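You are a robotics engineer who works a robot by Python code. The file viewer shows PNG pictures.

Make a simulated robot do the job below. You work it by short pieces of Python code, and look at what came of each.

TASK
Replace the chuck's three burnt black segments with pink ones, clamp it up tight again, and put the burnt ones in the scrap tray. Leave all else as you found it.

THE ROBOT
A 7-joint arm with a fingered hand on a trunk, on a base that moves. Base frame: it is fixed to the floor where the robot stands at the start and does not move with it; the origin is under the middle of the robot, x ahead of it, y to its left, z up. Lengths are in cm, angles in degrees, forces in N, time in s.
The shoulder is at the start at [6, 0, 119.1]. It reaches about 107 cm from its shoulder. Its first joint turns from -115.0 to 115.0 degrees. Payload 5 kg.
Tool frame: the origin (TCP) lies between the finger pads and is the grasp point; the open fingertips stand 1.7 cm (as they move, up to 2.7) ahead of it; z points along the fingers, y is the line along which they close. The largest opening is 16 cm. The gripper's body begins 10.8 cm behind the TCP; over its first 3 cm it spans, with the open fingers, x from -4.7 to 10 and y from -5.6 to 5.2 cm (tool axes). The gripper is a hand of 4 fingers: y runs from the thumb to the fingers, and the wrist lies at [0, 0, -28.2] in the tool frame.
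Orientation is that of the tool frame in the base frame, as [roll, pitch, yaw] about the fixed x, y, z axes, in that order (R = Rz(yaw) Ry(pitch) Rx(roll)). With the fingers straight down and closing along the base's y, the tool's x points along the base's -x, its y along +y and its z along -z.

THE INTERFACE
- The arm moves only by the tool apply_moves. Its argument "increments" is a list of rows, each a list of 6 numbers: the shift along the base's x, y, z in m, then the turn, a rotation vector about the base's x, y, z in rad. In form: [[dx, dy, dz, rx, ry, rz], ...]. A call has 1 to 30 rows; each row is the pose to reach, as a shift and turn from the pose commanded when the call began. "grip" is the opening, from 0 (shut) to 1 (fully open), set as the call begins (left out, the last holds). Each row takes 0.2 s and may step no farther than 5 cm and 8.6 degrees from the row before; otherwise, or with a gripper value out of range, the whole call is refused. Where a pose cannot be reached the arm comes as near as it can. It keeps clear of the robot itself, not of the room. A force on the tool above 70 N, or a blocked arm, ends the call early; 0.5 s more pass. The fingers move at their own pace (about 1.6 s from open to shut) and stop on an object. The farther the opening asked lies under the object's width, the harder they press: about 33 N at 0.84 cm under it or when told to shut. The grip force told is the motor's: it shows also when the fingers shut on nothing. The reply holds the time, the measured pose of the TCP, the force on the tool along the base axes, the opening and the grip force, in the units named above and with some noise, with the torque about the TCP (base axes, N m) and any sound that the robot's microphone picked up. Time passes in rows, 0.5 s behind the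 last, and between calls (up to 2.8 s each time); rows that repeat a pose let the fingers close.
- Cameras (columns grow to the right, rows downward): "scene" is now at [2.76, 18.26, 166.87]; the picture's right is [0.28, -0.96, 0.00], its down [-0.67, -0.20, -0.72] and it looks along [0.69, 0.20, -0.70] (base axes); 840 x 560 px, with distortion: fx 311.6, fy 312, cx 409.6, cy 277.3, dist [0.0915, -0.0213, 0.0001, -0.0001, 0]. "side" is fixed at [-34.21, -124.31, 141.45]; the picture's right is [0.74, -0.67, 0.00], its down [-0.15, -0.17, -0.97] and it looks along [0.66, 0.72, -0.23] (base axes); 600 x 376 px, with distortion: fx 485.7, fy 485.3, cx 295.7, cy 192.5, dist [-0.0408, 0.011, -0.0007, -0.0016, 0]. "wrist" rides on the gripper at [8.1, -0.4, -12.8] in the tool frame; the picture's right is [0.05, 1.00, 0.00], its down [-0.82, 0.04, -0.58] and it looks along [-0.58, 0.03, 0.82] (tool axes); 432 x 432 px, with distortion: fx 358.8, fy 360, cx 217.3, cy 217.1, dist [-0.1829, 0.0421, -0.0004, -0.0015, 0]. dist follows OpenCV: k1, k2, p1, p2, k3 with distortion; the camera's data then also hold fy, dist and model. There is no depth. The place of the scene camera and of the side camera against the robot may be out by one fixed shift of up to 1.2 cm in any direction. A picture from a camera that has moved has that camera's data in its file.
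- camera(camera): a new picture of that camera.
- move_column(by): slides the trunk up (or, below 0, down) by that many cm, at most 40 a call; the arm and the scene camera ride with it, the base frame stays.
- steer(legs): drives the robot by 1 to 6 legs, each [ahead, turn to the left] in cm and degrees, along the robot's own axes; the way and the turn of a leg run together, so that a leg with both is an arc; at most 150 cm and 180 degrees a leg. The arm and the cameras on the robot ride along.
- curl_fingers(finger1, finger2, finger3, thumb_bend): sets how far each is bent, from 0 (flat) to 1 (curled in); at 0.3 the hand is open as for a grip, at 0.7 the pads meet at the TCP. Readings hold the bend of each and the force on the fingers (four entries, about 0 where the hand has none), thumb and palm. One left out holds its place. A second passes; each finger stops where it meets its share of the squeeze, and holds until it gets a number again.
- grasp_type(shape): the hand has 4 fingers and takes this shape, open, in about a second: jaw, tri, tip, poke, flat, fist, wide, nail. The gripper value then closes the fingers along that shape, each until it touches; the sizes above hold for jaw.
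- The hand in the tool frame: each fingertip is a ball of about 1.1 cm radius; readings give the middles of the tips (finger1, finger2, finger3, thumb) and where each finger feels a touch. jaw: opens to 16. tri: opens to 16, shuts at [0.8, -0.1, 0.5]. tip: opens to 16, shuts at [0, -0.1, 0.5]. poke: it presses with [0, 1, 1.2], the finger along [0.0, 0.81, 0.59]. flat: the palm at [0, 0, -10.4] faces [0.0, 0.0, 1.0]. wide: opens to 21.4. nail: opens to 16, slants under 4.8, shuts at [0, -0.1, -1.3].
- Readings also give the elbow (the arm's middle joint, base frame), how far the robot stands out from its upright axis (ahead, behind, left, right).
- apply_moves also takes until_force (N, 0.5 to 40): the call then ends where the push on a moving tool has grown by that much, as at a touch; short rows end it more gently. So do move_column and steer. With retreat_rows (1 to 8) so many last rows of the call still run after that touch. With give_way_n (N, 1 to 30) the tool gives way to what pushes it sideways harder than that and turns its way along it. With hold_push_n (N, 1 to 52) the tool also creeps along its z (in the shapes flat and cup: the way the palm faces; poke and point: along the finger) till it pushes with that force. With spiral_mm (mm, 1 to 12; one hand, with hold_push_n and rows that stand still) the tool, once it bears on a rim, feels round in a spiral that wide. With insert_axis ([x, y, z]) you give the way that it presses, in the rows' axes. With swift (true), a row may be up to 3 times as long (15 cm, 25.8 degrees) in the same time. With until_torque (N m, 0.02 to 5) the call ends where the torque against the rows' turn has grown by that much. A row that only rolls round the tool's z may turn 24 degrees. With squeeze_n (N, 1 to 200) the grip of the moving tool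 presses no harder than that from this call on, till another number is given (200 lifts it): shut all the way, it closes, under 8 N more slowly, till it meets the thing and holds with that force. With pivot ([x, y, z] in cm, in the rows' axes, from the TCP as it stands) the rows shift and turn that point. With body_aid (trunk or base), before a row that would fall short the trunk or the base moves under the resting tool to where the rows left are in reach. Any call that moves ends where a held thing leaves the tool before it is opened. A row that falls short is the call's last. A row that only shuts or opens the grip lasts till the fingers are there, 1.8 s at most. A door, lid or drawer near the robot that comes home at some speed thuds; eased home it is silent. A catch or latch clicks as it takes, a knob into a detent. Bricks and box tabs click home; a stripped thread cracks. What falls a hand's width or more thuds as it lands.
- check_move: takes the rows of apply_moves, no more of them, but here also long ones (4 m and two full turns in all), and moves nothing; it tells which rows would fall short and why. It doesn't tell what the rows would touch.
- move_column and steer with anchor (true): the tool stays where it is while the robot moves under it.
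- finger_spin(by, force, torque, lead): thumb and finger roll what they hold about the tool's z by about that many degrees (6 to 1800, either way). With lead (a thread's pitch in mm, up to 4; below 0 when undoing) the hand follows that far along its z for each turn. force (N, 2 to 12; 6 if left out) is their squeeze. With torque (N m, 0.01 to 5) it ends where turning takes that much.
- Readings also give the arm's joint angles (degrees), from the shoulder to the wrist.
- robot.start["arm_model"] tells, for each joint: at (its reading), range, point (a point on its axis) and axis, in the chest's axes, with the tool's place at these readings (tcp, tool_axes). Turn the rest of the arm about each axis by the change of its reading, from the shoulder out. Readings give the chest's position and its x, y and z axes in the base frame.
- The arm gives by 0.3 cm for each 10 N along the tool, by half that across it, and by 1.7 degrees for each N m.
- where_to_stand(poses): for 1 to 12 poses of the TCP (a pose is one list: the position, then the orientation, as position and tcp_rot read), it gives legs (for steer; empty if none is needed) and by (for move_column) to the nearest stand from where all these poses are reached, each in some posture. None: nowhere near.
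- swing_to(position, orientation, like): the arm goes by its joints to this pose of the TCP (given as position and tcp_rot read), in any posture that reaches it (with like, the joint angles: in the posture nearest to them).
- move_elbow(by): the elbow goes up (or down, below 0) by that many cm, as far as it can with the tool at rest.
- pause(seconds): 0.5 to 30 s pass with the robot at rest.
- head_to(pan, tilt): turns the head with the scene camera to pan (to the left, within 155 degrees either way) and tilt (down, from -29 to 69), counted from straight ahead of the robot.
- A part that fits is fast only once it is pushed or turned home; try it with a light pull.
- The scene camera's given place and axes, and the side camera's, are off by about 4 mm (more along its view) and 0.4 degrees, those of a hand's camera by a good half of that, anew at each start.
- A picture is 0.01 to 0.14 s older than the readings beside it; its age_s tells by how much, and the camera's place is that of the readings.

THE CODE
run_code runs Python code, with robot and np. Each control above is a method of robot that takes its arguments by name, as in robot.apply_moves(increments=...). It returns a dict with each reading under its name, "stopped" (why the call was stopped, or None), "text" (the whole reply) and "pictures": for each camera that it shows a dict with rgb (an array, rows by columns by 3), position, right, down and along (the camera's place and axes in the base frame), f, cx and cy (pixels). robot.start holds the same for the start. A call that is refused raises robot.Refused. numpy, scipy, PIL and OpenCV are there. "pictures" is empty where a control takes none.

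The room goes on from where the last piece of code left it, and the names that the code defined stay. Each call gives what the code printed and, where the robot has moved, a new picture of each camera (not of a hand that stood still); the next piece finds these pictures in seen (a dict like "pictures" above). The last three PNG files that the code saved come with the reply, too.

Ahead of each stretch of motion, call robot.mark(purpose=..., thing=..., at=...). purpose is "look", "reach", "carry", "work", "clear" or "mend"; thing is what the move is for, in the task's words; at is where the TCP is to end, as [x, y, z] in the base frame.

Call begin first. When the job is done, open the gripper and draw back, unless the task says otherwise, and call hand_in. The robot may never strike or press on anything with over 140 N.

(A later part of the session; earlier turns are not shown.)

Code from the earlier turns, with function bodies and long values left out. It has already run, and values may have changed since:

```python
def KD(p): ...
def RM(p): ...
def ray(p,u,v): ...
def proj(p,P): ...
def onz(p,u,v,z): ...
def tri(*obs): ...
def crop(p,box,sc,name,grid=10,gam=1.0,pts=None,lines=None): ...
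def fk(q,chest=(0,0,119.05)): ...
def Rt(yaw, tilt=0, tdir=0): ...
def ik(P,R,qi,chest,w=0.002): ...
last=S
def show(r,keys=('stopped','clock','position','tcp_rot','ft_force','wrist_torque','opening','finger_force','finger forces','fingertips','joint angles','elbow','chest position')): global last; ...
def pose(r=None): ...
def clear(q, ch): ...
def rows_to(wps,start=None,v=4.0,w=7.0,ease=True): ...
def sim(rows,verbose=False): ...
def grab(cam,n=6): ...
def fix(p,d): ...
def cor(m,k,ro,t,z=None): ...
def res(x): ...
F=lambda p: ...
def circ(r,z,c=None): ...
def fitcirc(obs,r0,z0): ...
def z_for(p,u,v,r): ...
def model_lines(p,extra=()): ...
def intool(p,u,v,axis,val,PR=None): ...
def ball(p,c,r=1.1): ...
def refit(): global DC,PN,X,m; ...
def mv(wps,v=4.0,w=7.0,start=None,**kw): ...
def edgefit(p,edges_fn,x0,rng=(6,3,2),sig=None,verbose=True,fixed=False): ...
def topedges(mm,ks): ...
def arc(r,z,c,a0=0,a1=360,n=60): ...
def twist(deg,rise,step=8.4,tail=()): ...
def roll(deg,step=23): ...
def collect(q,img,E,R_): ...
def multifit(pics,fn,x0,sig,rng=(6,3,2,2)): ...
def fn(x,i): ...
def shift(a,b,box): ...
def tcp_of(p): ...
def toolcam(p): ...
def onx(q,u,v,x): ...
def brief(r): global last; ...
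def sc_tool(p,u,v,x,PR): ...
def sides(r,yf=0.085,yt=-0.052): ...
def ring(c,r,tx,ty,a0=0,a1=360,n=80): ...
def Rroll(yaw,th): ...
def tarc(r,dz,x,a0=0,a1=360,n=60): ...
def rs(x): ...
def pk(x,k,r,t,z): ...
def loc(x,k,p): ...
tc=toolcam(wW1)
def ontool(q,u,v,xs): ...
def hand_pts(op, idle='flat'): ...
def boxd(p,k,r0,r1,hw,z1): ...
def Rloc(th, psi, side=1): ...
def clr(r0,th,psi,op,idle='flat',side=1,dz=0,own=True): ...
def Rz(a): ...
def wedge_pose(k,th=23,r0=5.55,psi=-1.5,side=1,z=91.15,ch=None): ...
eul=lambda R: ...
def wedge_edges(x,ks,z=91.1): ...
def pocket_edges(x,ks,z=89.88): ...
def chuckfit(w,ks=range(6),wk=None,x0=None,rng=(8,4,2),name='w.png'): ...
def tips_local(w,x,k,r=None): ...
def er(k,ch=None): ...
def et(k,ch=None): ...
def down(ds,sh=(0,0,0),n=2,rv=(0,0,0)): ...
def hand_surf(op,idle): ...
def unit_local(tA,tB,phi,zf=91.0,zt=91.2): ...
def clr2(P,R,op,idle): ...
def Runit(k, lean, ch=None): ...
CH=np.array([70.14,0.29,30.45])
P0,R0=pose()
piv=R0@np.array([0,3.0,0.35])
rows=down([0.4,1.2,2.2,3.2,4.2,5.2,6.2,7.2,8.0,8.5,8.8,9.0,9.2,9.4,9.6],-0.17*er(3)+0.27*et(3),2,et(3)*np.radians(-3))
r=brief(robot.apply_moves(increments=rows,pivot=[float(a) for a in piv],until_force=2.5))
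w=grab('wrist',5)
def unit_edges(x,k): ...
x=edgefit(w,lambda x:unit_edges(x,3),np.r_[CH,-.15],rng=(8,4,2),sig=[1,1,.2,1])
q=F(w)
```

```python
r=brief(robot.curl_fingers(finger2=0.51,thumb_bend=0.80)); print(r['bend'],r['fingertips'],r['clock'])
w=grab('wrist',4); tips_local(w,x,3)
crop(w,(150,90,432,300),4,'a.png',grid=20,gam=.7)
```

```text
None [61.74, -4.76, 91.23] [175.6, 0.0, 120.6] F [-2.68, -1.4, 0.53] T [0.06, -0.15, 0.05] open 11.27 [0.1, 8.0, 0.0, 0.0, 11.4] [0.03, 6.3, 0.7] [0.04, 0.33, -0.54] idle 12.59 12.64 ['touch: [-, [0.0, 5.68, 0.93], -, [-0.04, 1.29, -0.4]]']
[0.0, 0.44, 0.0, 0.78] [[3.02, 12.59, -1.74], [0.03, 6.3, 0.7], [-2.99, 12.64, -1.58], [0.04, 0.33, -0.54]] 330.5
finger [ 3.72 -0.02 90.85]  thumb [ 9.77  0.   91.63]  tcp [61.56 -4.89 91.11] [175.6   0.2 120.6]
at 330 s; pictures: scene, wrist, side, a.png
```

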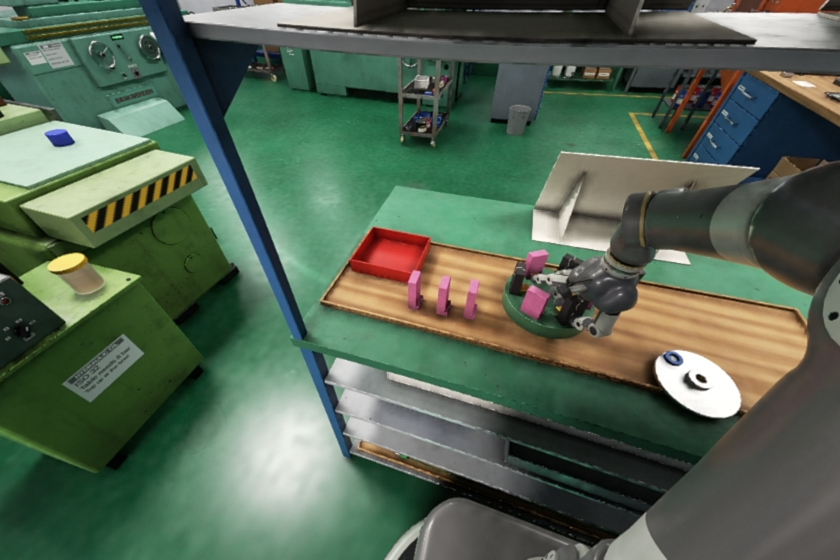

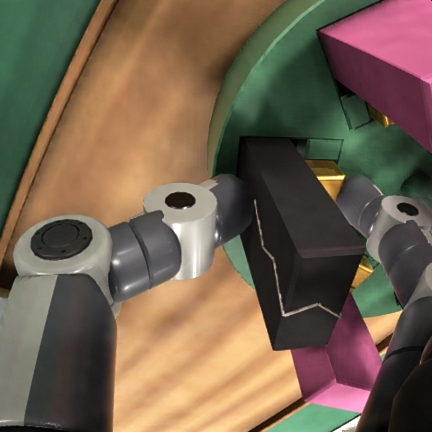

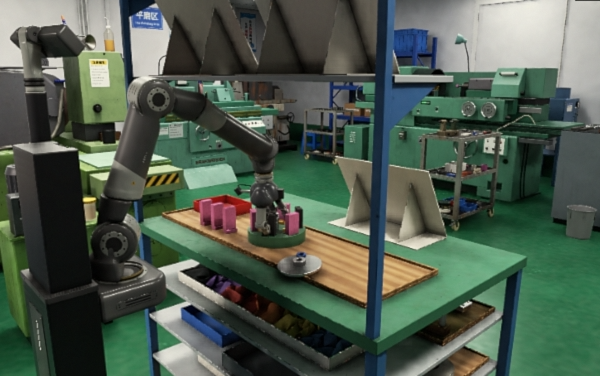

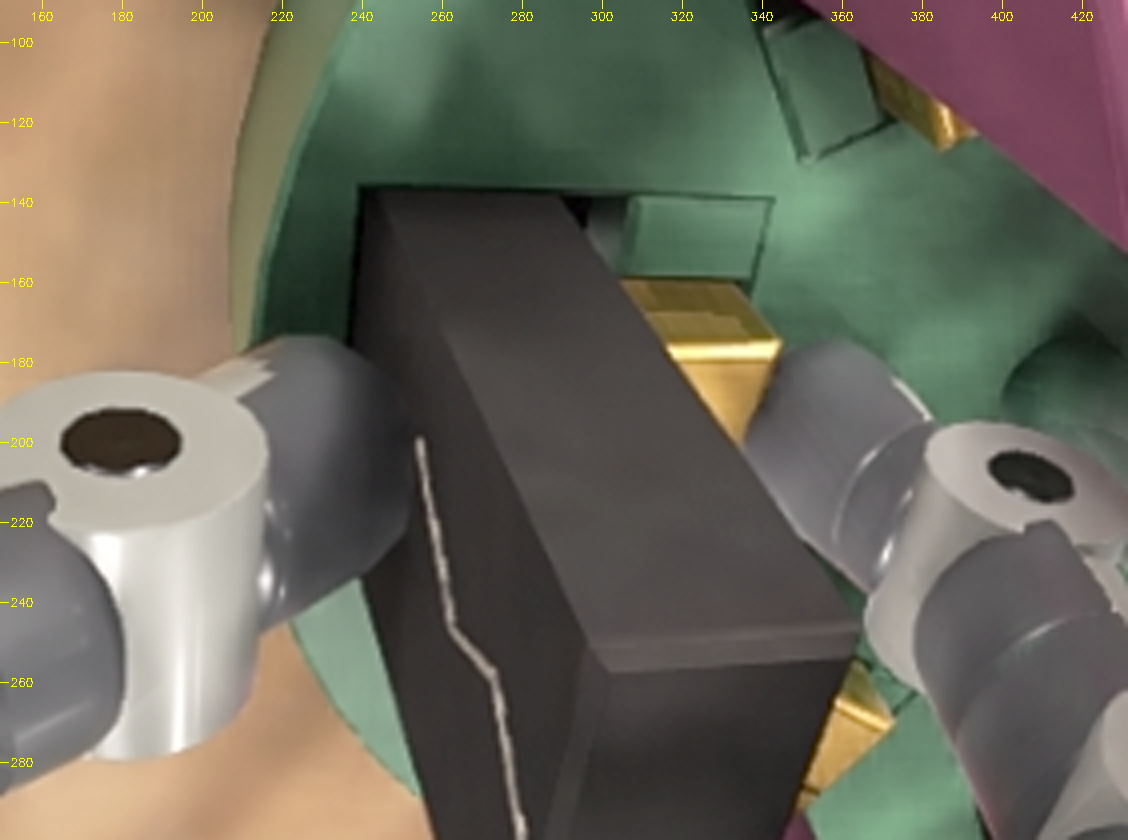

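```python
def jt(uv,xs): return onx(tc,uv[0],uv[1],xs)[1:]
TH={0.68:((-1.68,.4),jt((136,193),1.2),jt((26,242),1.5)),0.74:((-0.55,.03),jt((164.5,194.5),1.2),jt((52,240),1.5)),0.78:((0.33,-.54),jt((180,199.5),1.2),jt((61,240),1.5))}
for b,(t,D_,P_) in TH.items():
    t=np.array(t); a3=np.degrees(np.arctan2(*(t-D_))); a2=np.degrees(np.arctan2(*(D_-P_)))
    print(b,t,D_.round(2),P_.round(2),'L',np.linalg.norm(t-D_).round(2),np.linalg.norm(D_-P_).round(2),'ang',round(a3,1),round(a2,1))
FI={'6.55':((6.55,.68),jt((412.5,209.5),1.1)),'6.3':((6.3,.7),jt((407,208.5),1.1)),'5.0':((5.01,.7),jt((379,202),1.1))}
for b,(t,D_) in FI.items(): print(b,t,D_.round(2),np.linalg.norm(np.array(t)-D_).round(2))
s=grab('scene',8); sd=grab('side',8)
crop(s,(530,240,660,345),8,'s.png',gam=.7)
crop(sd,(235,175,310,250),11,'sd.png',gam=.7)
```

```text
0.68 [-1.68  0.4 ] [-2.92 -1.93] [-5.53 -5.3 ] L 2.64 4.26 ang 28.0 37.7
0.74 [-0.55  0.03] [-1.88 -1.96] [-4.78 -5.15] L 2.4 4.31 ang 33.8 42.2
0.78 [ 0.33 -0.54] [-1.3  -2.25] [-4.51 -5.13] L 2.36 4.31 ang 43.5 48.2
6.55 (6.55, 0.68) [ 7.58 -2.07] 2.94
6.3 (6.3, 0.7) [ 7.36 -2.02] 2.92
5.0 (5.01, 0.7) [ 6.31 -1.65] 2.69
at 330 s; pictures: s.png, sd.png
```

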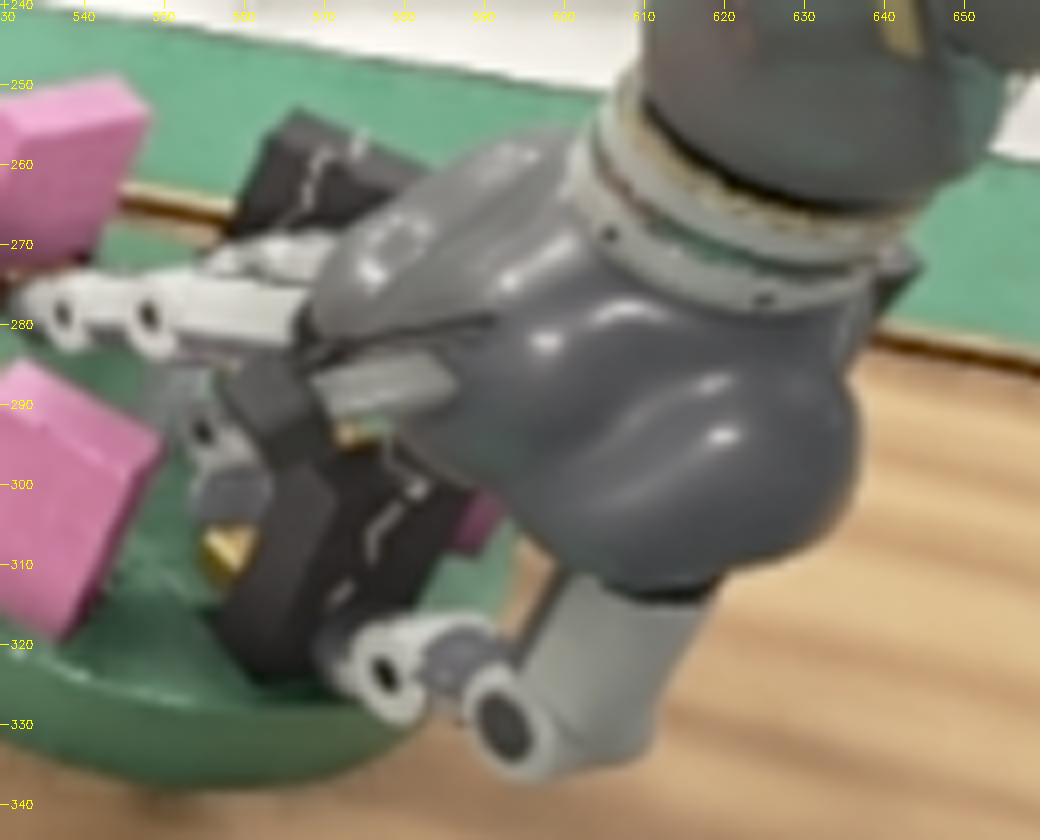

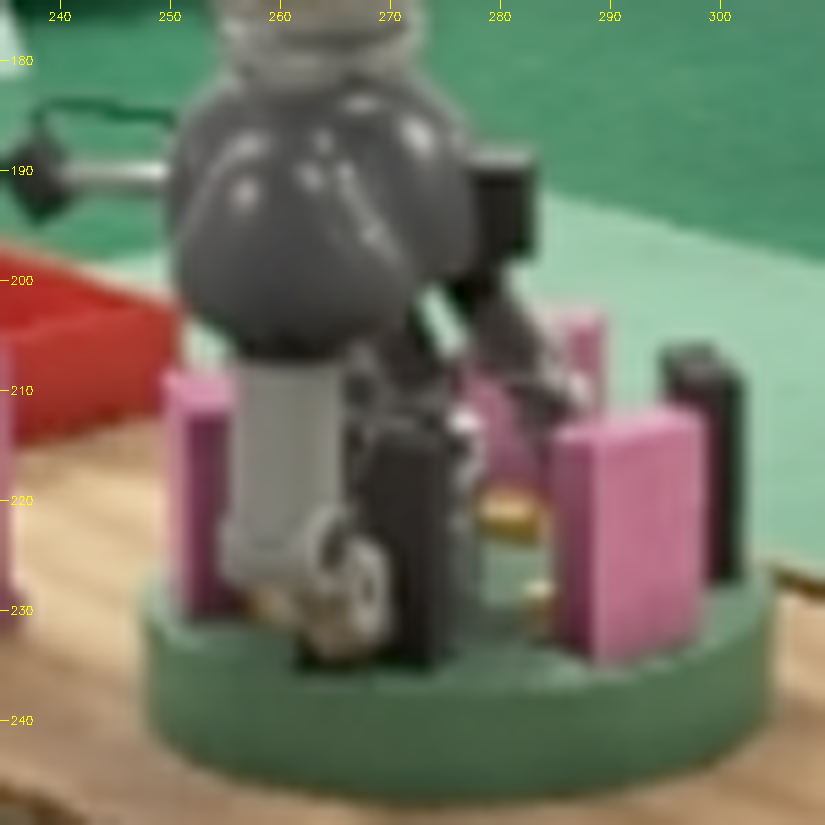

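```python
robot.mark(purpose='mend',thing='grip on the near burnt segment and its wedge',at=[60.2,-5.6,97.5])
r=brief(robot.curl_fingers(finger2=0.42,thumb_bend=0.745)); print(r['bend'])
R3=Runit(3,15)
# finger tip (y=8.7) to stand at r=3.1
T=np.r_[CH[:2],0]+3.1*er(3)+[0,0,99.6]-R3@np.array([0,8.7,0.6]); print(T)
P0,R0=pose()
rows=rows_to([(P0+[0,0,3.5],R0),(P0+[0,0,7.3]+0.5*er(3),Runit(3,8)),(T+[0,0,0.8],R3)],v=2.0,w=4); sim(rows)
r=brief(robot.apply_moves(increments=rows))
r=brief(robot.curl_fingers(finger2=0.32)); print(r['bend'])
r=brief(robot.curl_fingers(thumb_bend=0.87)); print(r['bend'],r['fingertips'])
w=grab('wrist',5); x=chuckfit(w,name=None); tips_local(w,x,3)
crop(w,(0,0,432,432),2,'a.png',grid=20,gam=.8)
crop(grab('scene',6),(520,215,680,345),6,'s.png',gam=.7)
```

```text
None [61.83, -4.75, 91.13] [175.8, 0.3, 120.6] F [-1.11, -0.77, 0.98] T [0.01, 0.01, 0.0] open 12.13 [0.1, 0.1, 0.1, 0.0, 0.1] [0.11, 6.78, 0.64] [0.0, -0.47, -0.07] idle 12.59 12.64 []
[0.0, 0.42, 0.0, 0.73]
[60.089 -5.619 97.928]
n 8 end q [ 34.  -0.  21. 114.  -6.  66. -67.] max err 0.0 min shelf gap 5.3
None [60.27, -5.8, 98.82] [164.8, 0.2, 120.4] F [0.0, -0.1, 0.2] T [-0.02, -0.01, 0.02] open 12.01 [0.0, 0.1, 0.0, 0.0, 0.0] [0.01, 6.66, 0.7] [0.04, -0.4, -0.04] idle 12.59 12.64 []
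None [60.28, -5.79, 98.8] [164.9, 0.0, 120.3] F [-0.23, 0.27, 0.01] T [0.0, -0.03, 0.02] open 12.0 [0.0, 0.0, 0.0, 0.1, 0.0] [0.0, 7.72, 0.81] [0.04, -0.4, -0.04] idle 12.59 12.64 []
[0.0, 0.37, 0.0, 0.75]
None [60.28, -5.79, 98.8] [164.9, 0.0, 120.3] F [0.04, -0.04, -0.19] T [-0.01, 0.01, 0.0] open 9.72 [0.0, 0.1, 0.0, 0.1, 0.1] [0.02, 8.57, 0.63] [-0.04, 1.81, -1.99] idle 12.59 12.64 []
[0.0, 0.32, 0.0, 0.89] [[3.02, 12.59, -1.74], [0.02, 8.57, 0.63], [-2.99, 12.64, -1.58], [-0.04, 1.81, -1.99]]
edgefit [70.105  0.247 30.548  0.042] n 300 / 480 med 0.57
finger [  3.32  -0.04 100.33]  thumb [ 10.53  -0.01 101.1 ]  tcp [59.96 -5.69 98.75] [164.9   0.1 120.4]
at 336 s; pictures: scene, wrist, side, a.png, s.png
```

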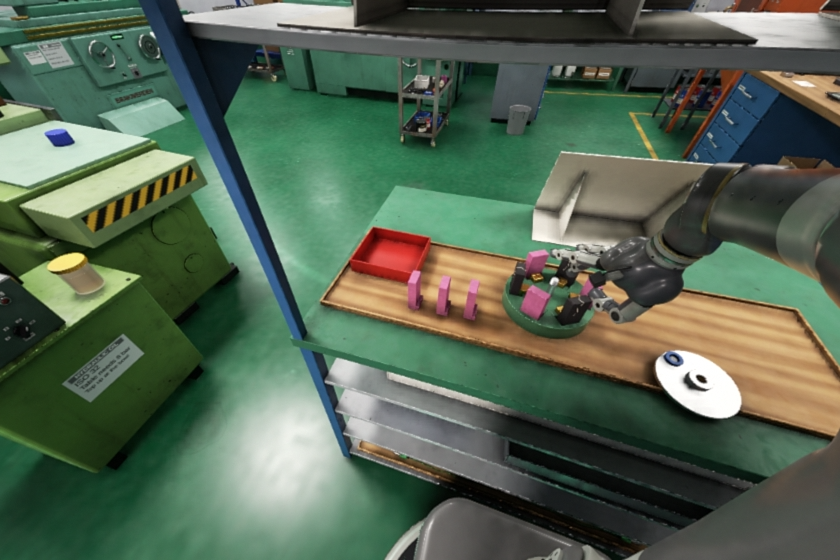

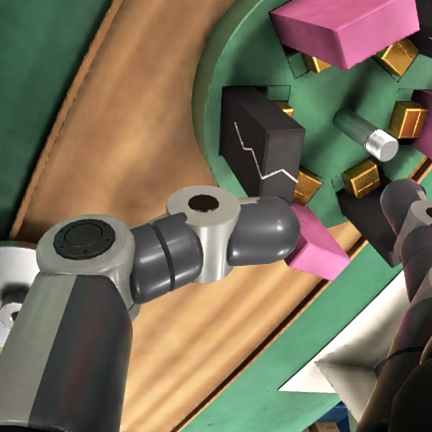

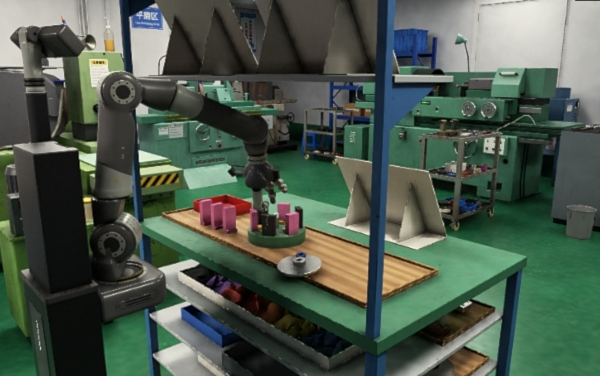

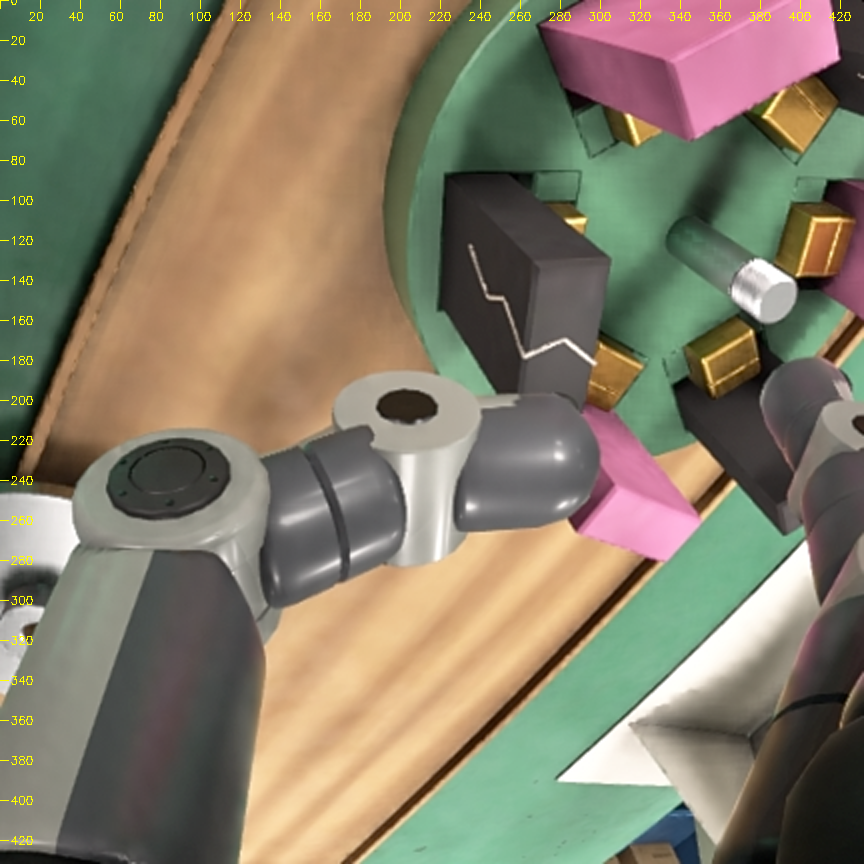

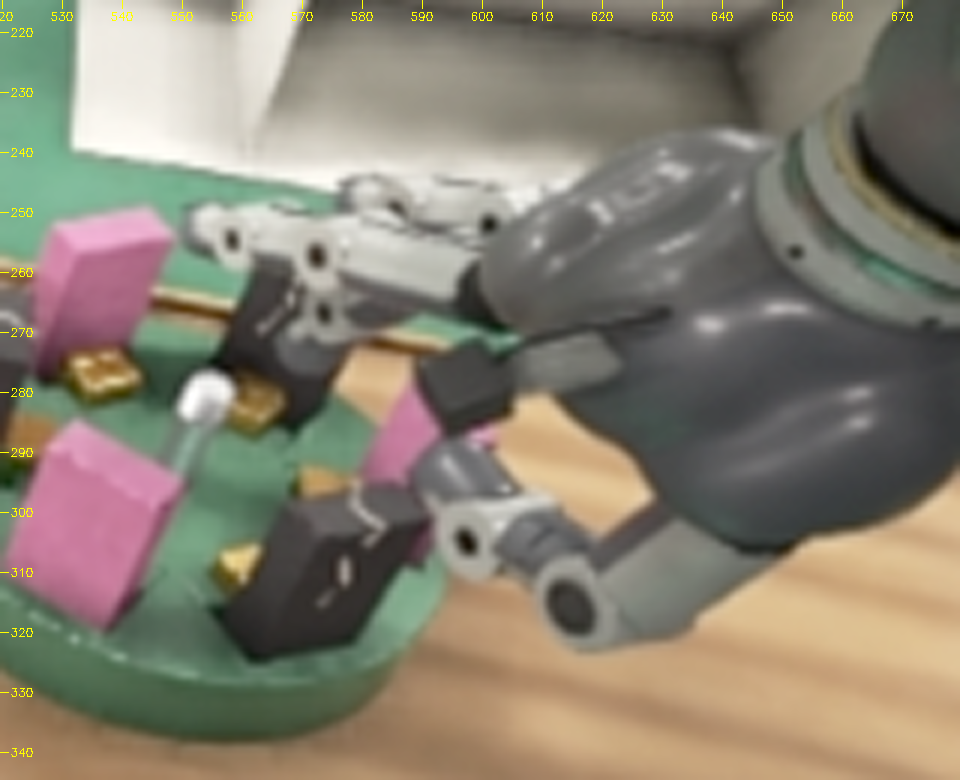

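```python
robot.mark(purpose='reach',thing='near burnt segment with its wedge',at=[60.1,-5.7,89.4])
rows=down([0.4,1.2,2.2,3.2,4.2,5.2,6.2,7.2,8.0,8.5,8.8,9.0,9.2,9.4,9.6,9.8],-0.08*er(3),2)
r=brief(robot.apply_moves(increments=rows,until_force=2.5))
w=grab('wrist',5); x=edgefit(w,lambda x:unit_edges(x,3),np.r_[CH,0],rng=(10,4,2),sig=[1,1,.2,1]); tips_local(w,x,3)
crop(w,(0,0,432,432),2,'a.png',grid=20,gam=.8)
crop(grab('scene',6),(520,245,680,375),6,'s.png',gam=.7)
```

```text
stopped in row 15: the force on the tool changed by as much as was asked; the commanded pose now lies on the row's line, as far along as the tool got [60.29, -5.51, 89.8] [164.8, 0.0, 120.3] F [1.4, 0.9, 3.6] T [0.01, 0.02, 0.03] open 9.8 [0.0, 4.0, 0.0, 0.0, 0.0] [0.0, 8.39, 0.78] [0.05, 1.98, -3.43] idle 12.59 12.64 ['touch: [-, [-0.07, 5.92, -5.64], -, -]']
edgefit [70.037  0.487 33.17   0.158] n 50 / 59 med 0.51
finger [ 3.31 -0.02 90.89]  thumb [10.59 -0.45 93.28]  tcp [60.09 -5.5  89.61] [164.9   0.2 120.3]
at 341 s; pictures: scene, wrist, side, a.png, s.png
```

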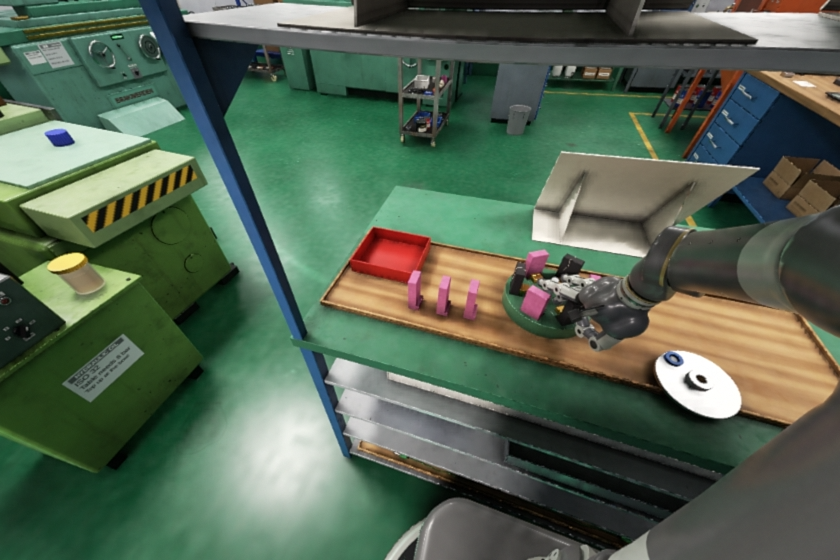

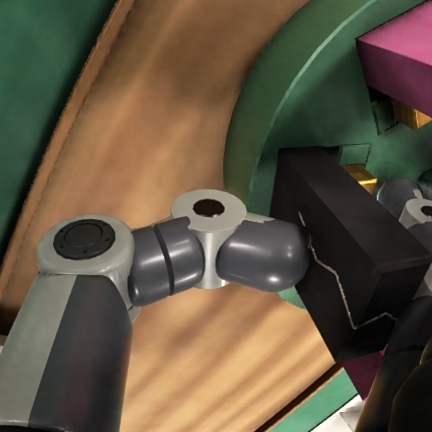

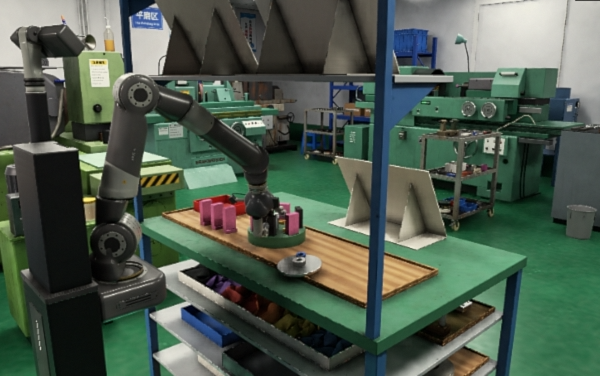

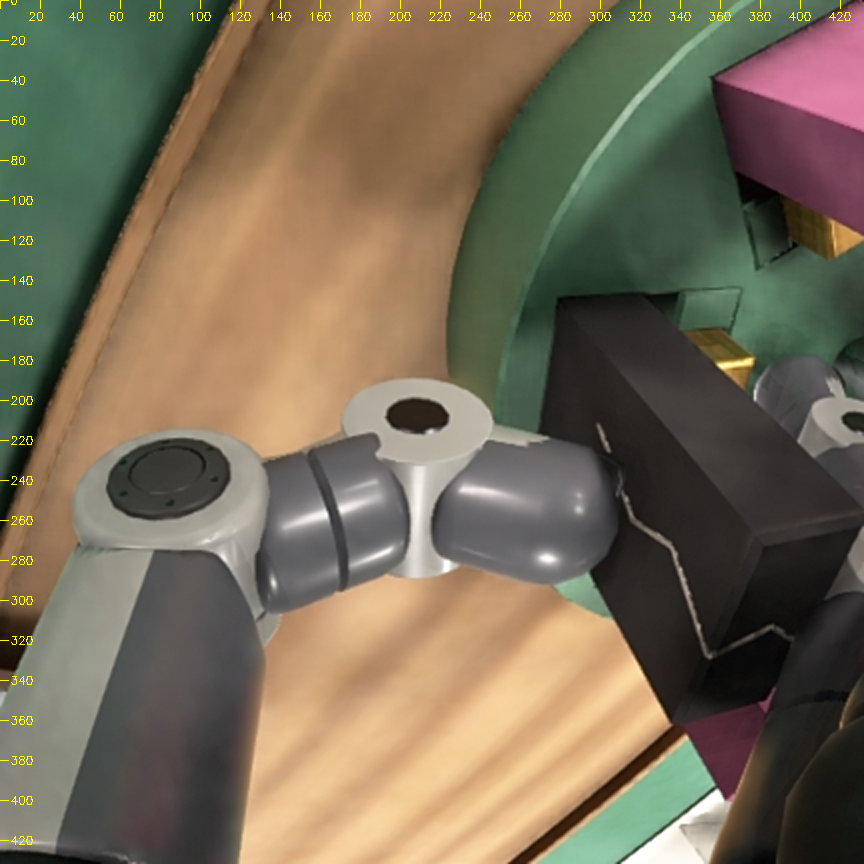

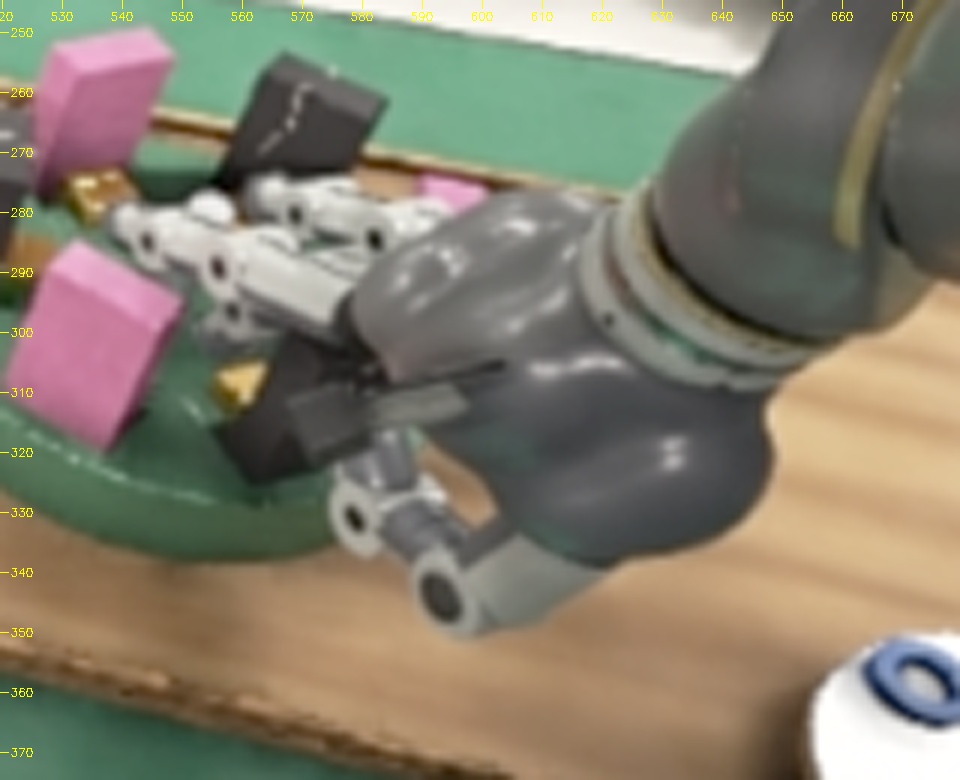

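```python
print(last['bend'])
r=brief(robot.curl_fingers(thumb_bend=0.825)); print(r['bend'])
r=brief(robot.apply_moves(increments=down([0,0,0.03,0.06,0.06,0.06],-0.4*er(3),3))); print(r['bend'])
w=grab('wrist',5); x=np.r_[CH,0.]; tips_local(w,x,3)
crop(w,(150,90,432,380),3,'a.png',grid=20,gam=.7)
```

```text
[0.0, 0.33, 0.0, 0.89]
None [60.24, -5.51, 89.79] [164.9, 0.1, 120.4] F [1.19, 0.58, 1.95] T [0.01, 0.01, 0.01] open 10.14 [0.0, 3.1, 0.1, 0.0, 0.0] [-0.04, 8.26, 0.83] [0.0, 1.37, -2.53] idle 12.59 12.64 ['touch: [-, [-0.02, 5.99, -5.66], -, -]']
[0.0, 0.33, 0.0, 0.84]
None [60.58, -5.43, 89.61] [165.0, 0.0, 120.3] F [0.14, 0.3, 0.44] T [0.01, 0.03, 0.0] open 10.14 [0.0, 0.3, 0.1, 0.0, 0.1] [-0.04, 8.77, 0.55] [0.01, 1.36, -2.51] idle 12.59 12.64 ['touch: [-, [0.05, 5.81, -5.94], -, -]']
[0.0, 0.31, 0.0, 0.83]
finger [ 2.69  0.01 91.42]  thumb [10.64 -0.05 92.44]  tcp [60.38 -5.41 89.66] [164.9   0.2 120.4]
at 344 s; pictures: scene, wrist, side, a.png
```

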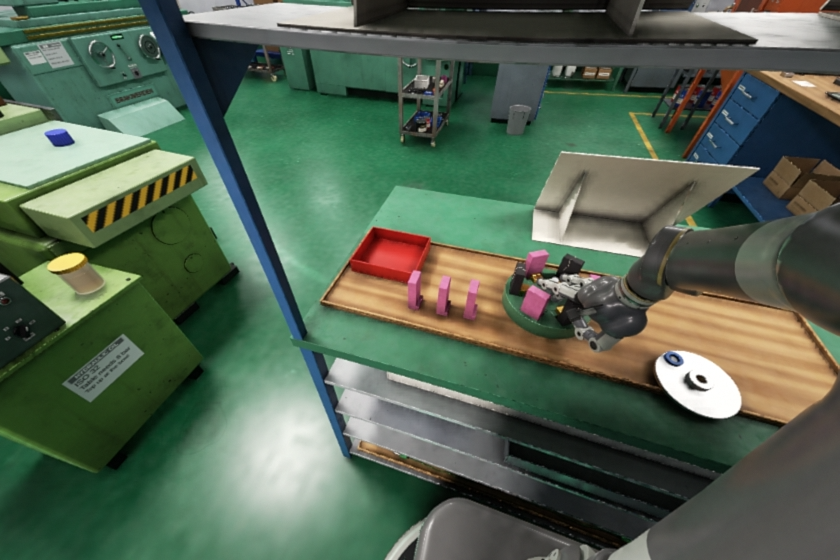

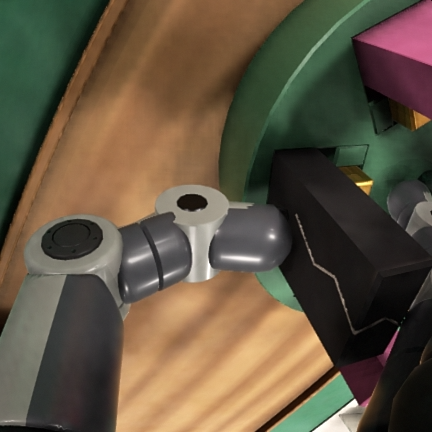

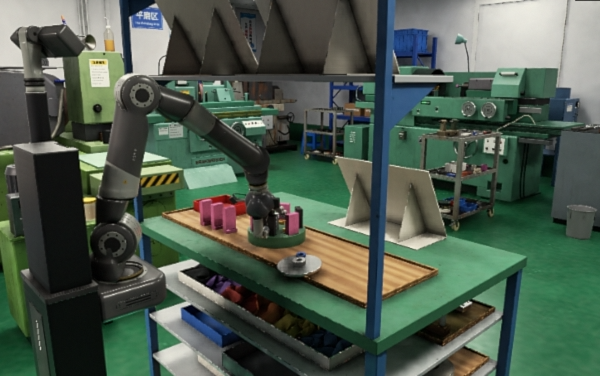

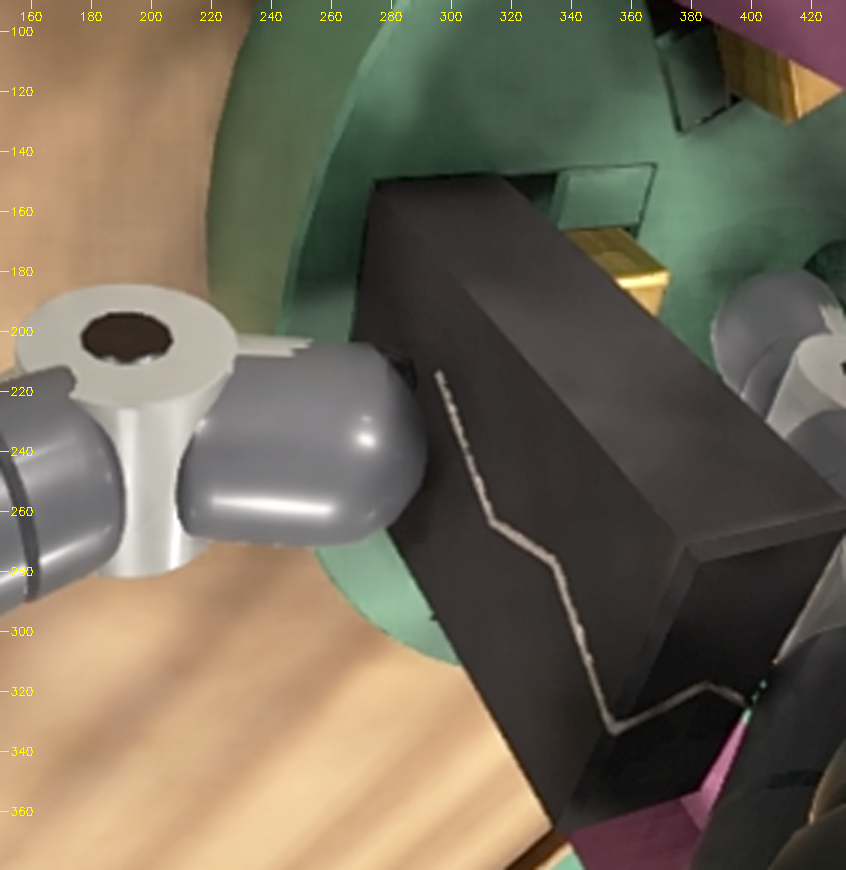

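```python
r=brief(robot.curl_fingers(thumb_bend=0.80)); print(r['bend'])
r=brief(robot.apply_moves(increments=down([0,-0.03,-0.05,-0.05,-0.05],-0.58*er(3),3),until_force=4)); print(r['bend'])
w=grab('wrist',3); tips_local(w,x,3)
r=brief(robot.curl_fingers(finger2=0.46)); print(r['bend'])
r=brief(robot.pause(seconds=0.6)); print(r['bend'])
w=grab('wrist',5); tips_local(w,x,3)
crop(w,(150,90,432,380),3,'a.png',grid=20,gam=.7)
crop(grab('side',8),(235,175,310,250),11,'sd.png',gam=.7)
```

```text
None [60.58, -5.43, 89.62] [165.0, 0.0, 120.3] F [-0.1, 0.13, 0.08] T [0.01, 0.0, 0.0] open 10.42 [0.0, 0.1, 0.0, 0.0, 0.1] [-0.02, 8.65, 0.61] [-0.01, 1.11, -1.64] idle 12.59 12.64 []
[0.0, 0.32, 0.0, 0.81]
None [61.0, -5.07, 89.71] [165.0, 0.0, 120.3] F [-1.1, -0.07, 0.41] T [-0.01, -0.05, 0.01] open 10.53 [0.0, 0.0, 0.0, 0.0, 1.4] [-0.02, 8.65, 0.61] [-0.06, 1.0, -1.17] idle 12.59 12.64 ['touch: [-, -, -, [0.0, 2.13, -0.87]]']
[0.0, 0.32, 0.0, 0.81]
finger [ 2.19 -0.01 91.3 ]  thumb [10.04  0.01 91.04]  tcp [60.88 -5.09 89.65] [165.    0.1 120.3]
None [61.02, -5.16, 89.88] [164.7, 0.2, 120.3] F [-0.7, -0.36, 1.73] T [0.08, -0.11, 0.02] open 10.64 [0.1, 0.7, 0.1, 0.1, 6.6] [0.02, 6.92, 0.83] [0.0, 0.92, -1.0] idle 12.59 12.64 ['touch: [-, [0.01, 6.06, 0.75], -, [0.05, 1.49, 0.21]]']
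[0.0, 0.4, 0.0, 0.81]
None [61.04, -5.19, 90.1] [164.6, 0.2, 120.4] F [-0.78, 0.27, 6.34] T [0.06, -0.09, -0.01] open 10.77 [0.1, 1.0, 0.0, 0.0, 9.5] [0.01, 6.82, 0.77] [-0.04, 0.76, -1.0] idle 12.59 12.64 ['touch: [-, [-0.04, 5.91, 0.78], -, [0.24, 1.14, 0.39]]']
[0.0, 0.41, 0.0, 0.79]
finger [ 3.83 -0.08 90.97]  thumb [10.14 -0.04 91.08]  tcp [60.96 -5.02 89.91] [164.7   0.2 120.4]
at 349 s; pictures: scene, wrist, side, a.png, sd.png
```

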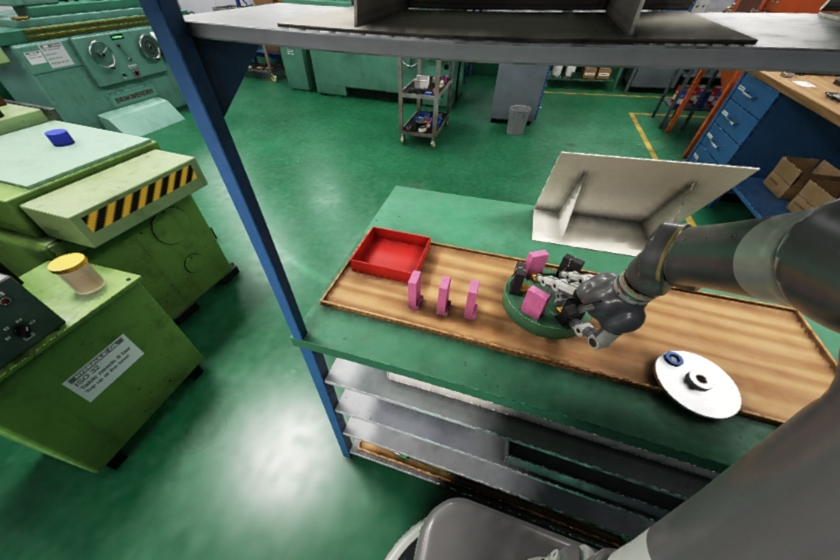

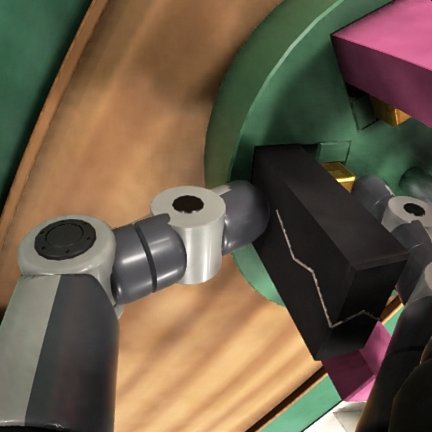

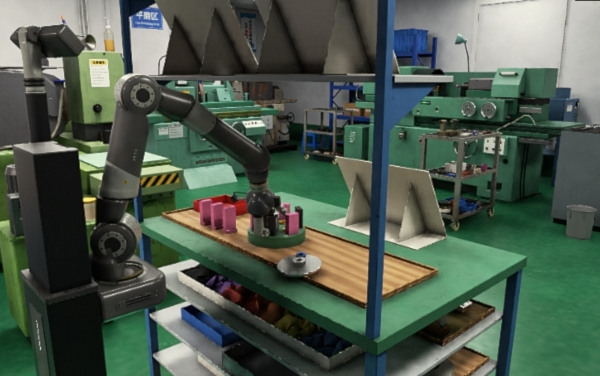

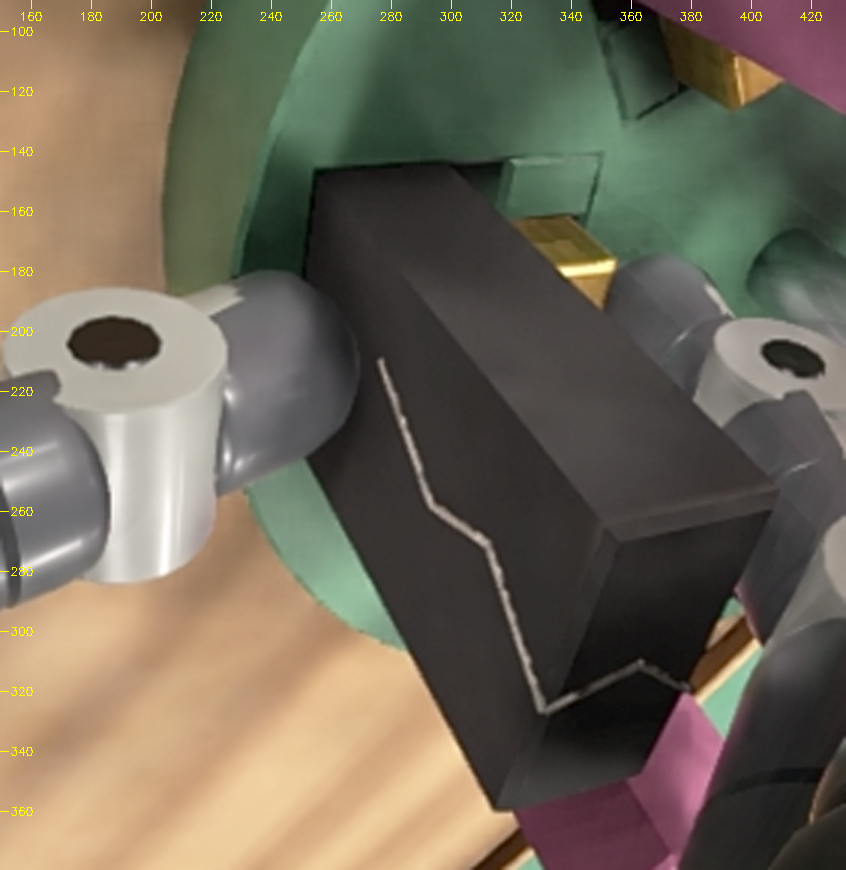

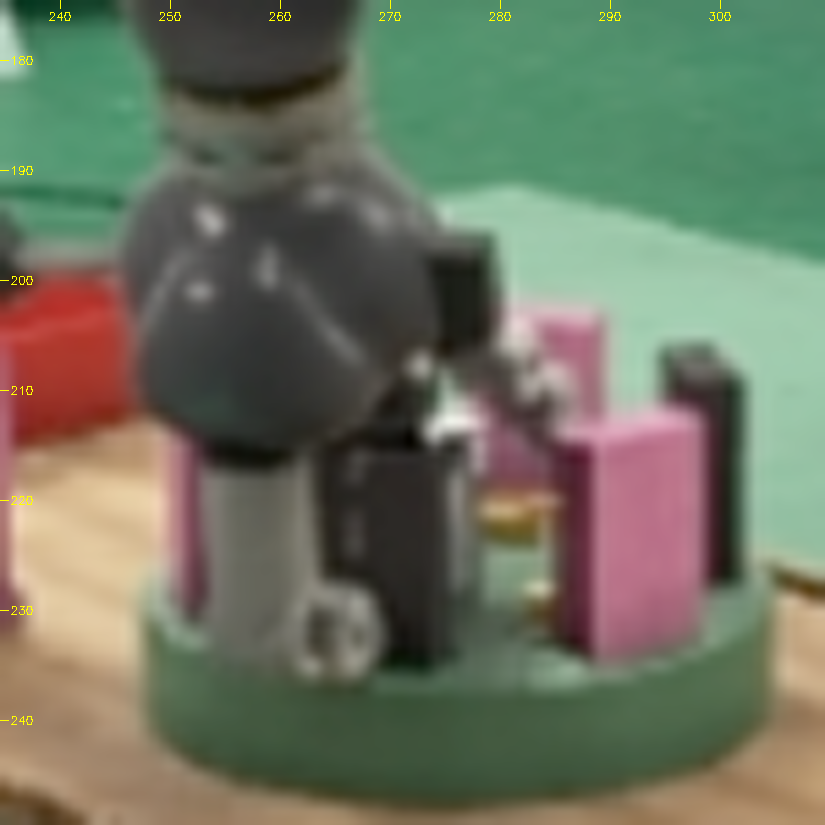

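```python
r=brief(robot.curl_fingers(finger2=0.48,thumb_bend=0.83)); print(r['bend'])
r=brief(robot.pause(seconds=0.8)); print(r['bend'])
w=grab('wrist',5); tips_local(w,x,3)
crop(w,(150,90,432,380),3,'a.png',grid=20,gam=.7)
```

```text
None [60.94, -5.2, 89.93] [164.6, 0.0, 120.3] F [-0.56, 0.36, 7.35] T [0.09, -0.16, 0.0] open 10.54 [0.0, 5.2, 0.0, 0.0, 10.2] [0.01, 6.82, 0.77] [0.04, 0.98, -0.87] idle 12.59 12.64 ['touch: [-, [0.0, 6.03, 0.81], -, [0.09, 1.65, 0.0]]']
[0.0, 0.41, 0.0, 0.83]
None [60.95, -5.19, 89.96] [164.6, 0.0, 120.3] F [-1.11, -0.38, 6.74] T [0.07, -0.14, 0.04] open 10.55 [0.0, 4.9, 0.1, 0.0, 11.3] [0.01, 6.82, 0.77] [0.04, 0.98, -0.87] idle 12.59 12.64 ['touch: [-, [0.03, 6.06, 0.8], -, [0.12, 1.64, 0.07]]']
[0.0, 0.41, 0.0, 0.82]
finger [ 4.02 -0.04 91.03]  thumb [10.09 -0.08 91.07]  tcp [60.81 -5.16 89.97] [164.7   0.2 120.4]
at 351 s; pictures: scene, wrist, side, a.png
```

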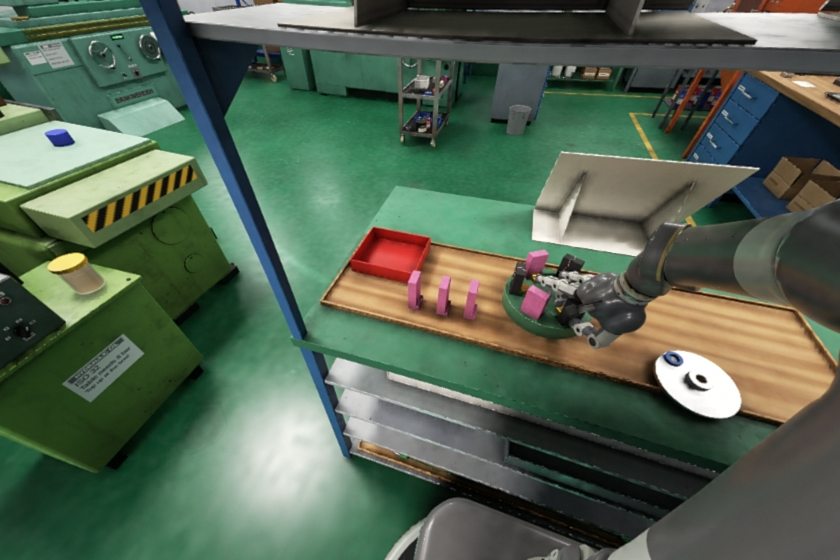

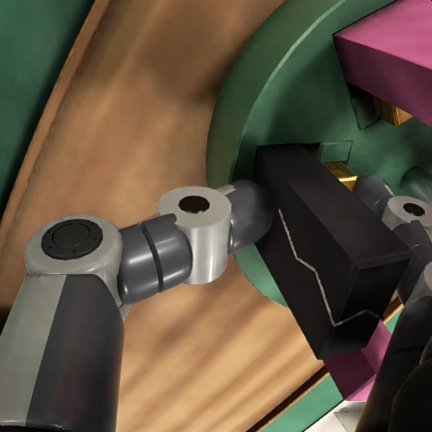

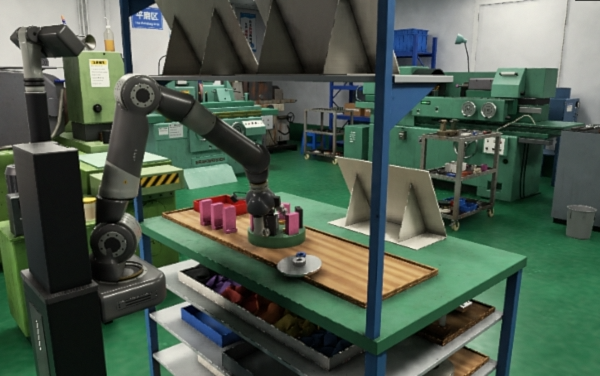

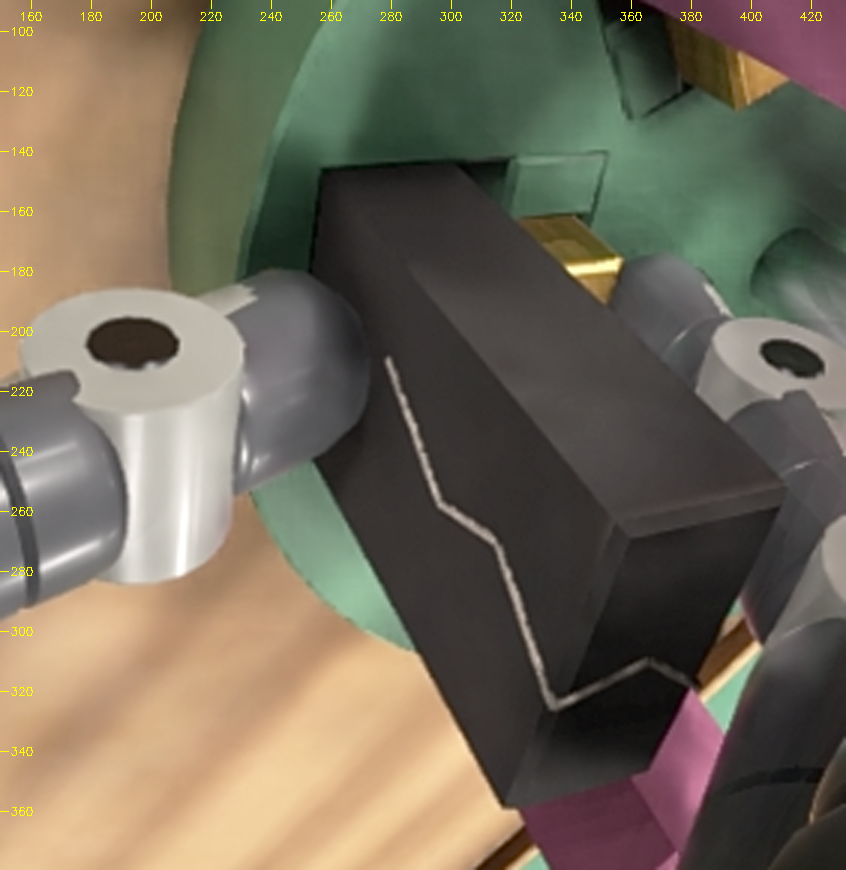

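```python
r=brief(robot.apply_moves(increments=down([-0.1,-0.15]),squeeze_n=30)); print(r['bend'])
r=brief(robot.curl_fingers(finger2=0.48,thumb_bend=0.83)); print(r['bend'])
r=brief(robot.pause(seconds=0.6)); print(r['bend'])
w=grab('wrist',5); tips_local(w,x,3)
crop(w,(150,90,432,380),3,'a.png',grid=20,gam=.7)
```

```text
None [60.96, -5.18, 89.98] [164.7, 0.1, 120.4] F [-0.8, 1.1, 4.4] T [0.07, -0.11, 0.01] open 10.59 [0.0, 4.4, 0.0, 0.0, 9.3] [0.01, 6.82, 0.77] [-0.03, 0.9, -0.87] idle 12.59 12.64 ['touch: [-, [0.04, 6.02, 0.82], -, [0.19, 1.7, -0.13]]']
[0.0, 0.41, 0.0, 0.82]
None [60.93, -5.21, 89.93] [164.8, 0.1, 120.4] F [-0.81, 0.24, 4.25] T [0.02, -0.08, 0.03] open 10.54 [0.0, 6.8, 0.0, 0.0, 11.4] [0.03, 6.88, 0.66] [-0.03, 0.94, -0.95] idle 12.59 12.64 ['touch: [-, [-0.02, 6.08, 0.74], -, [0.02, 1.76, -0.16]]']
[0.0, 0.41, 0.0, 0.82]
None [60.94, -5.2, 89.96] [164.8, 0.1, 120.4] F [-1.26, -0.19, 4.88] T [0.02, -0.06, 0.02] open 10.55 [0.0, 6.1, 0.0, 0.0, 11.7] [0.03, 6.88, 0.66] [-0.03, 0.94, -0.95] idle 12.59 12.64 ['touch: [-, [0.03, 5.97, 0.74], -, [0.1, 1.71, -0.26]]']
[0.0, 0.41, 0.0, 0.82]
finger [ 3.96 -0.07 91.06]  thumb [10.11 -0.02 91.06]  tcp [60.83 -5.13 89.9 ] [164.9   0.1 120.3]
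at 353 s; pictures: scene, wrist, side, a.png
```

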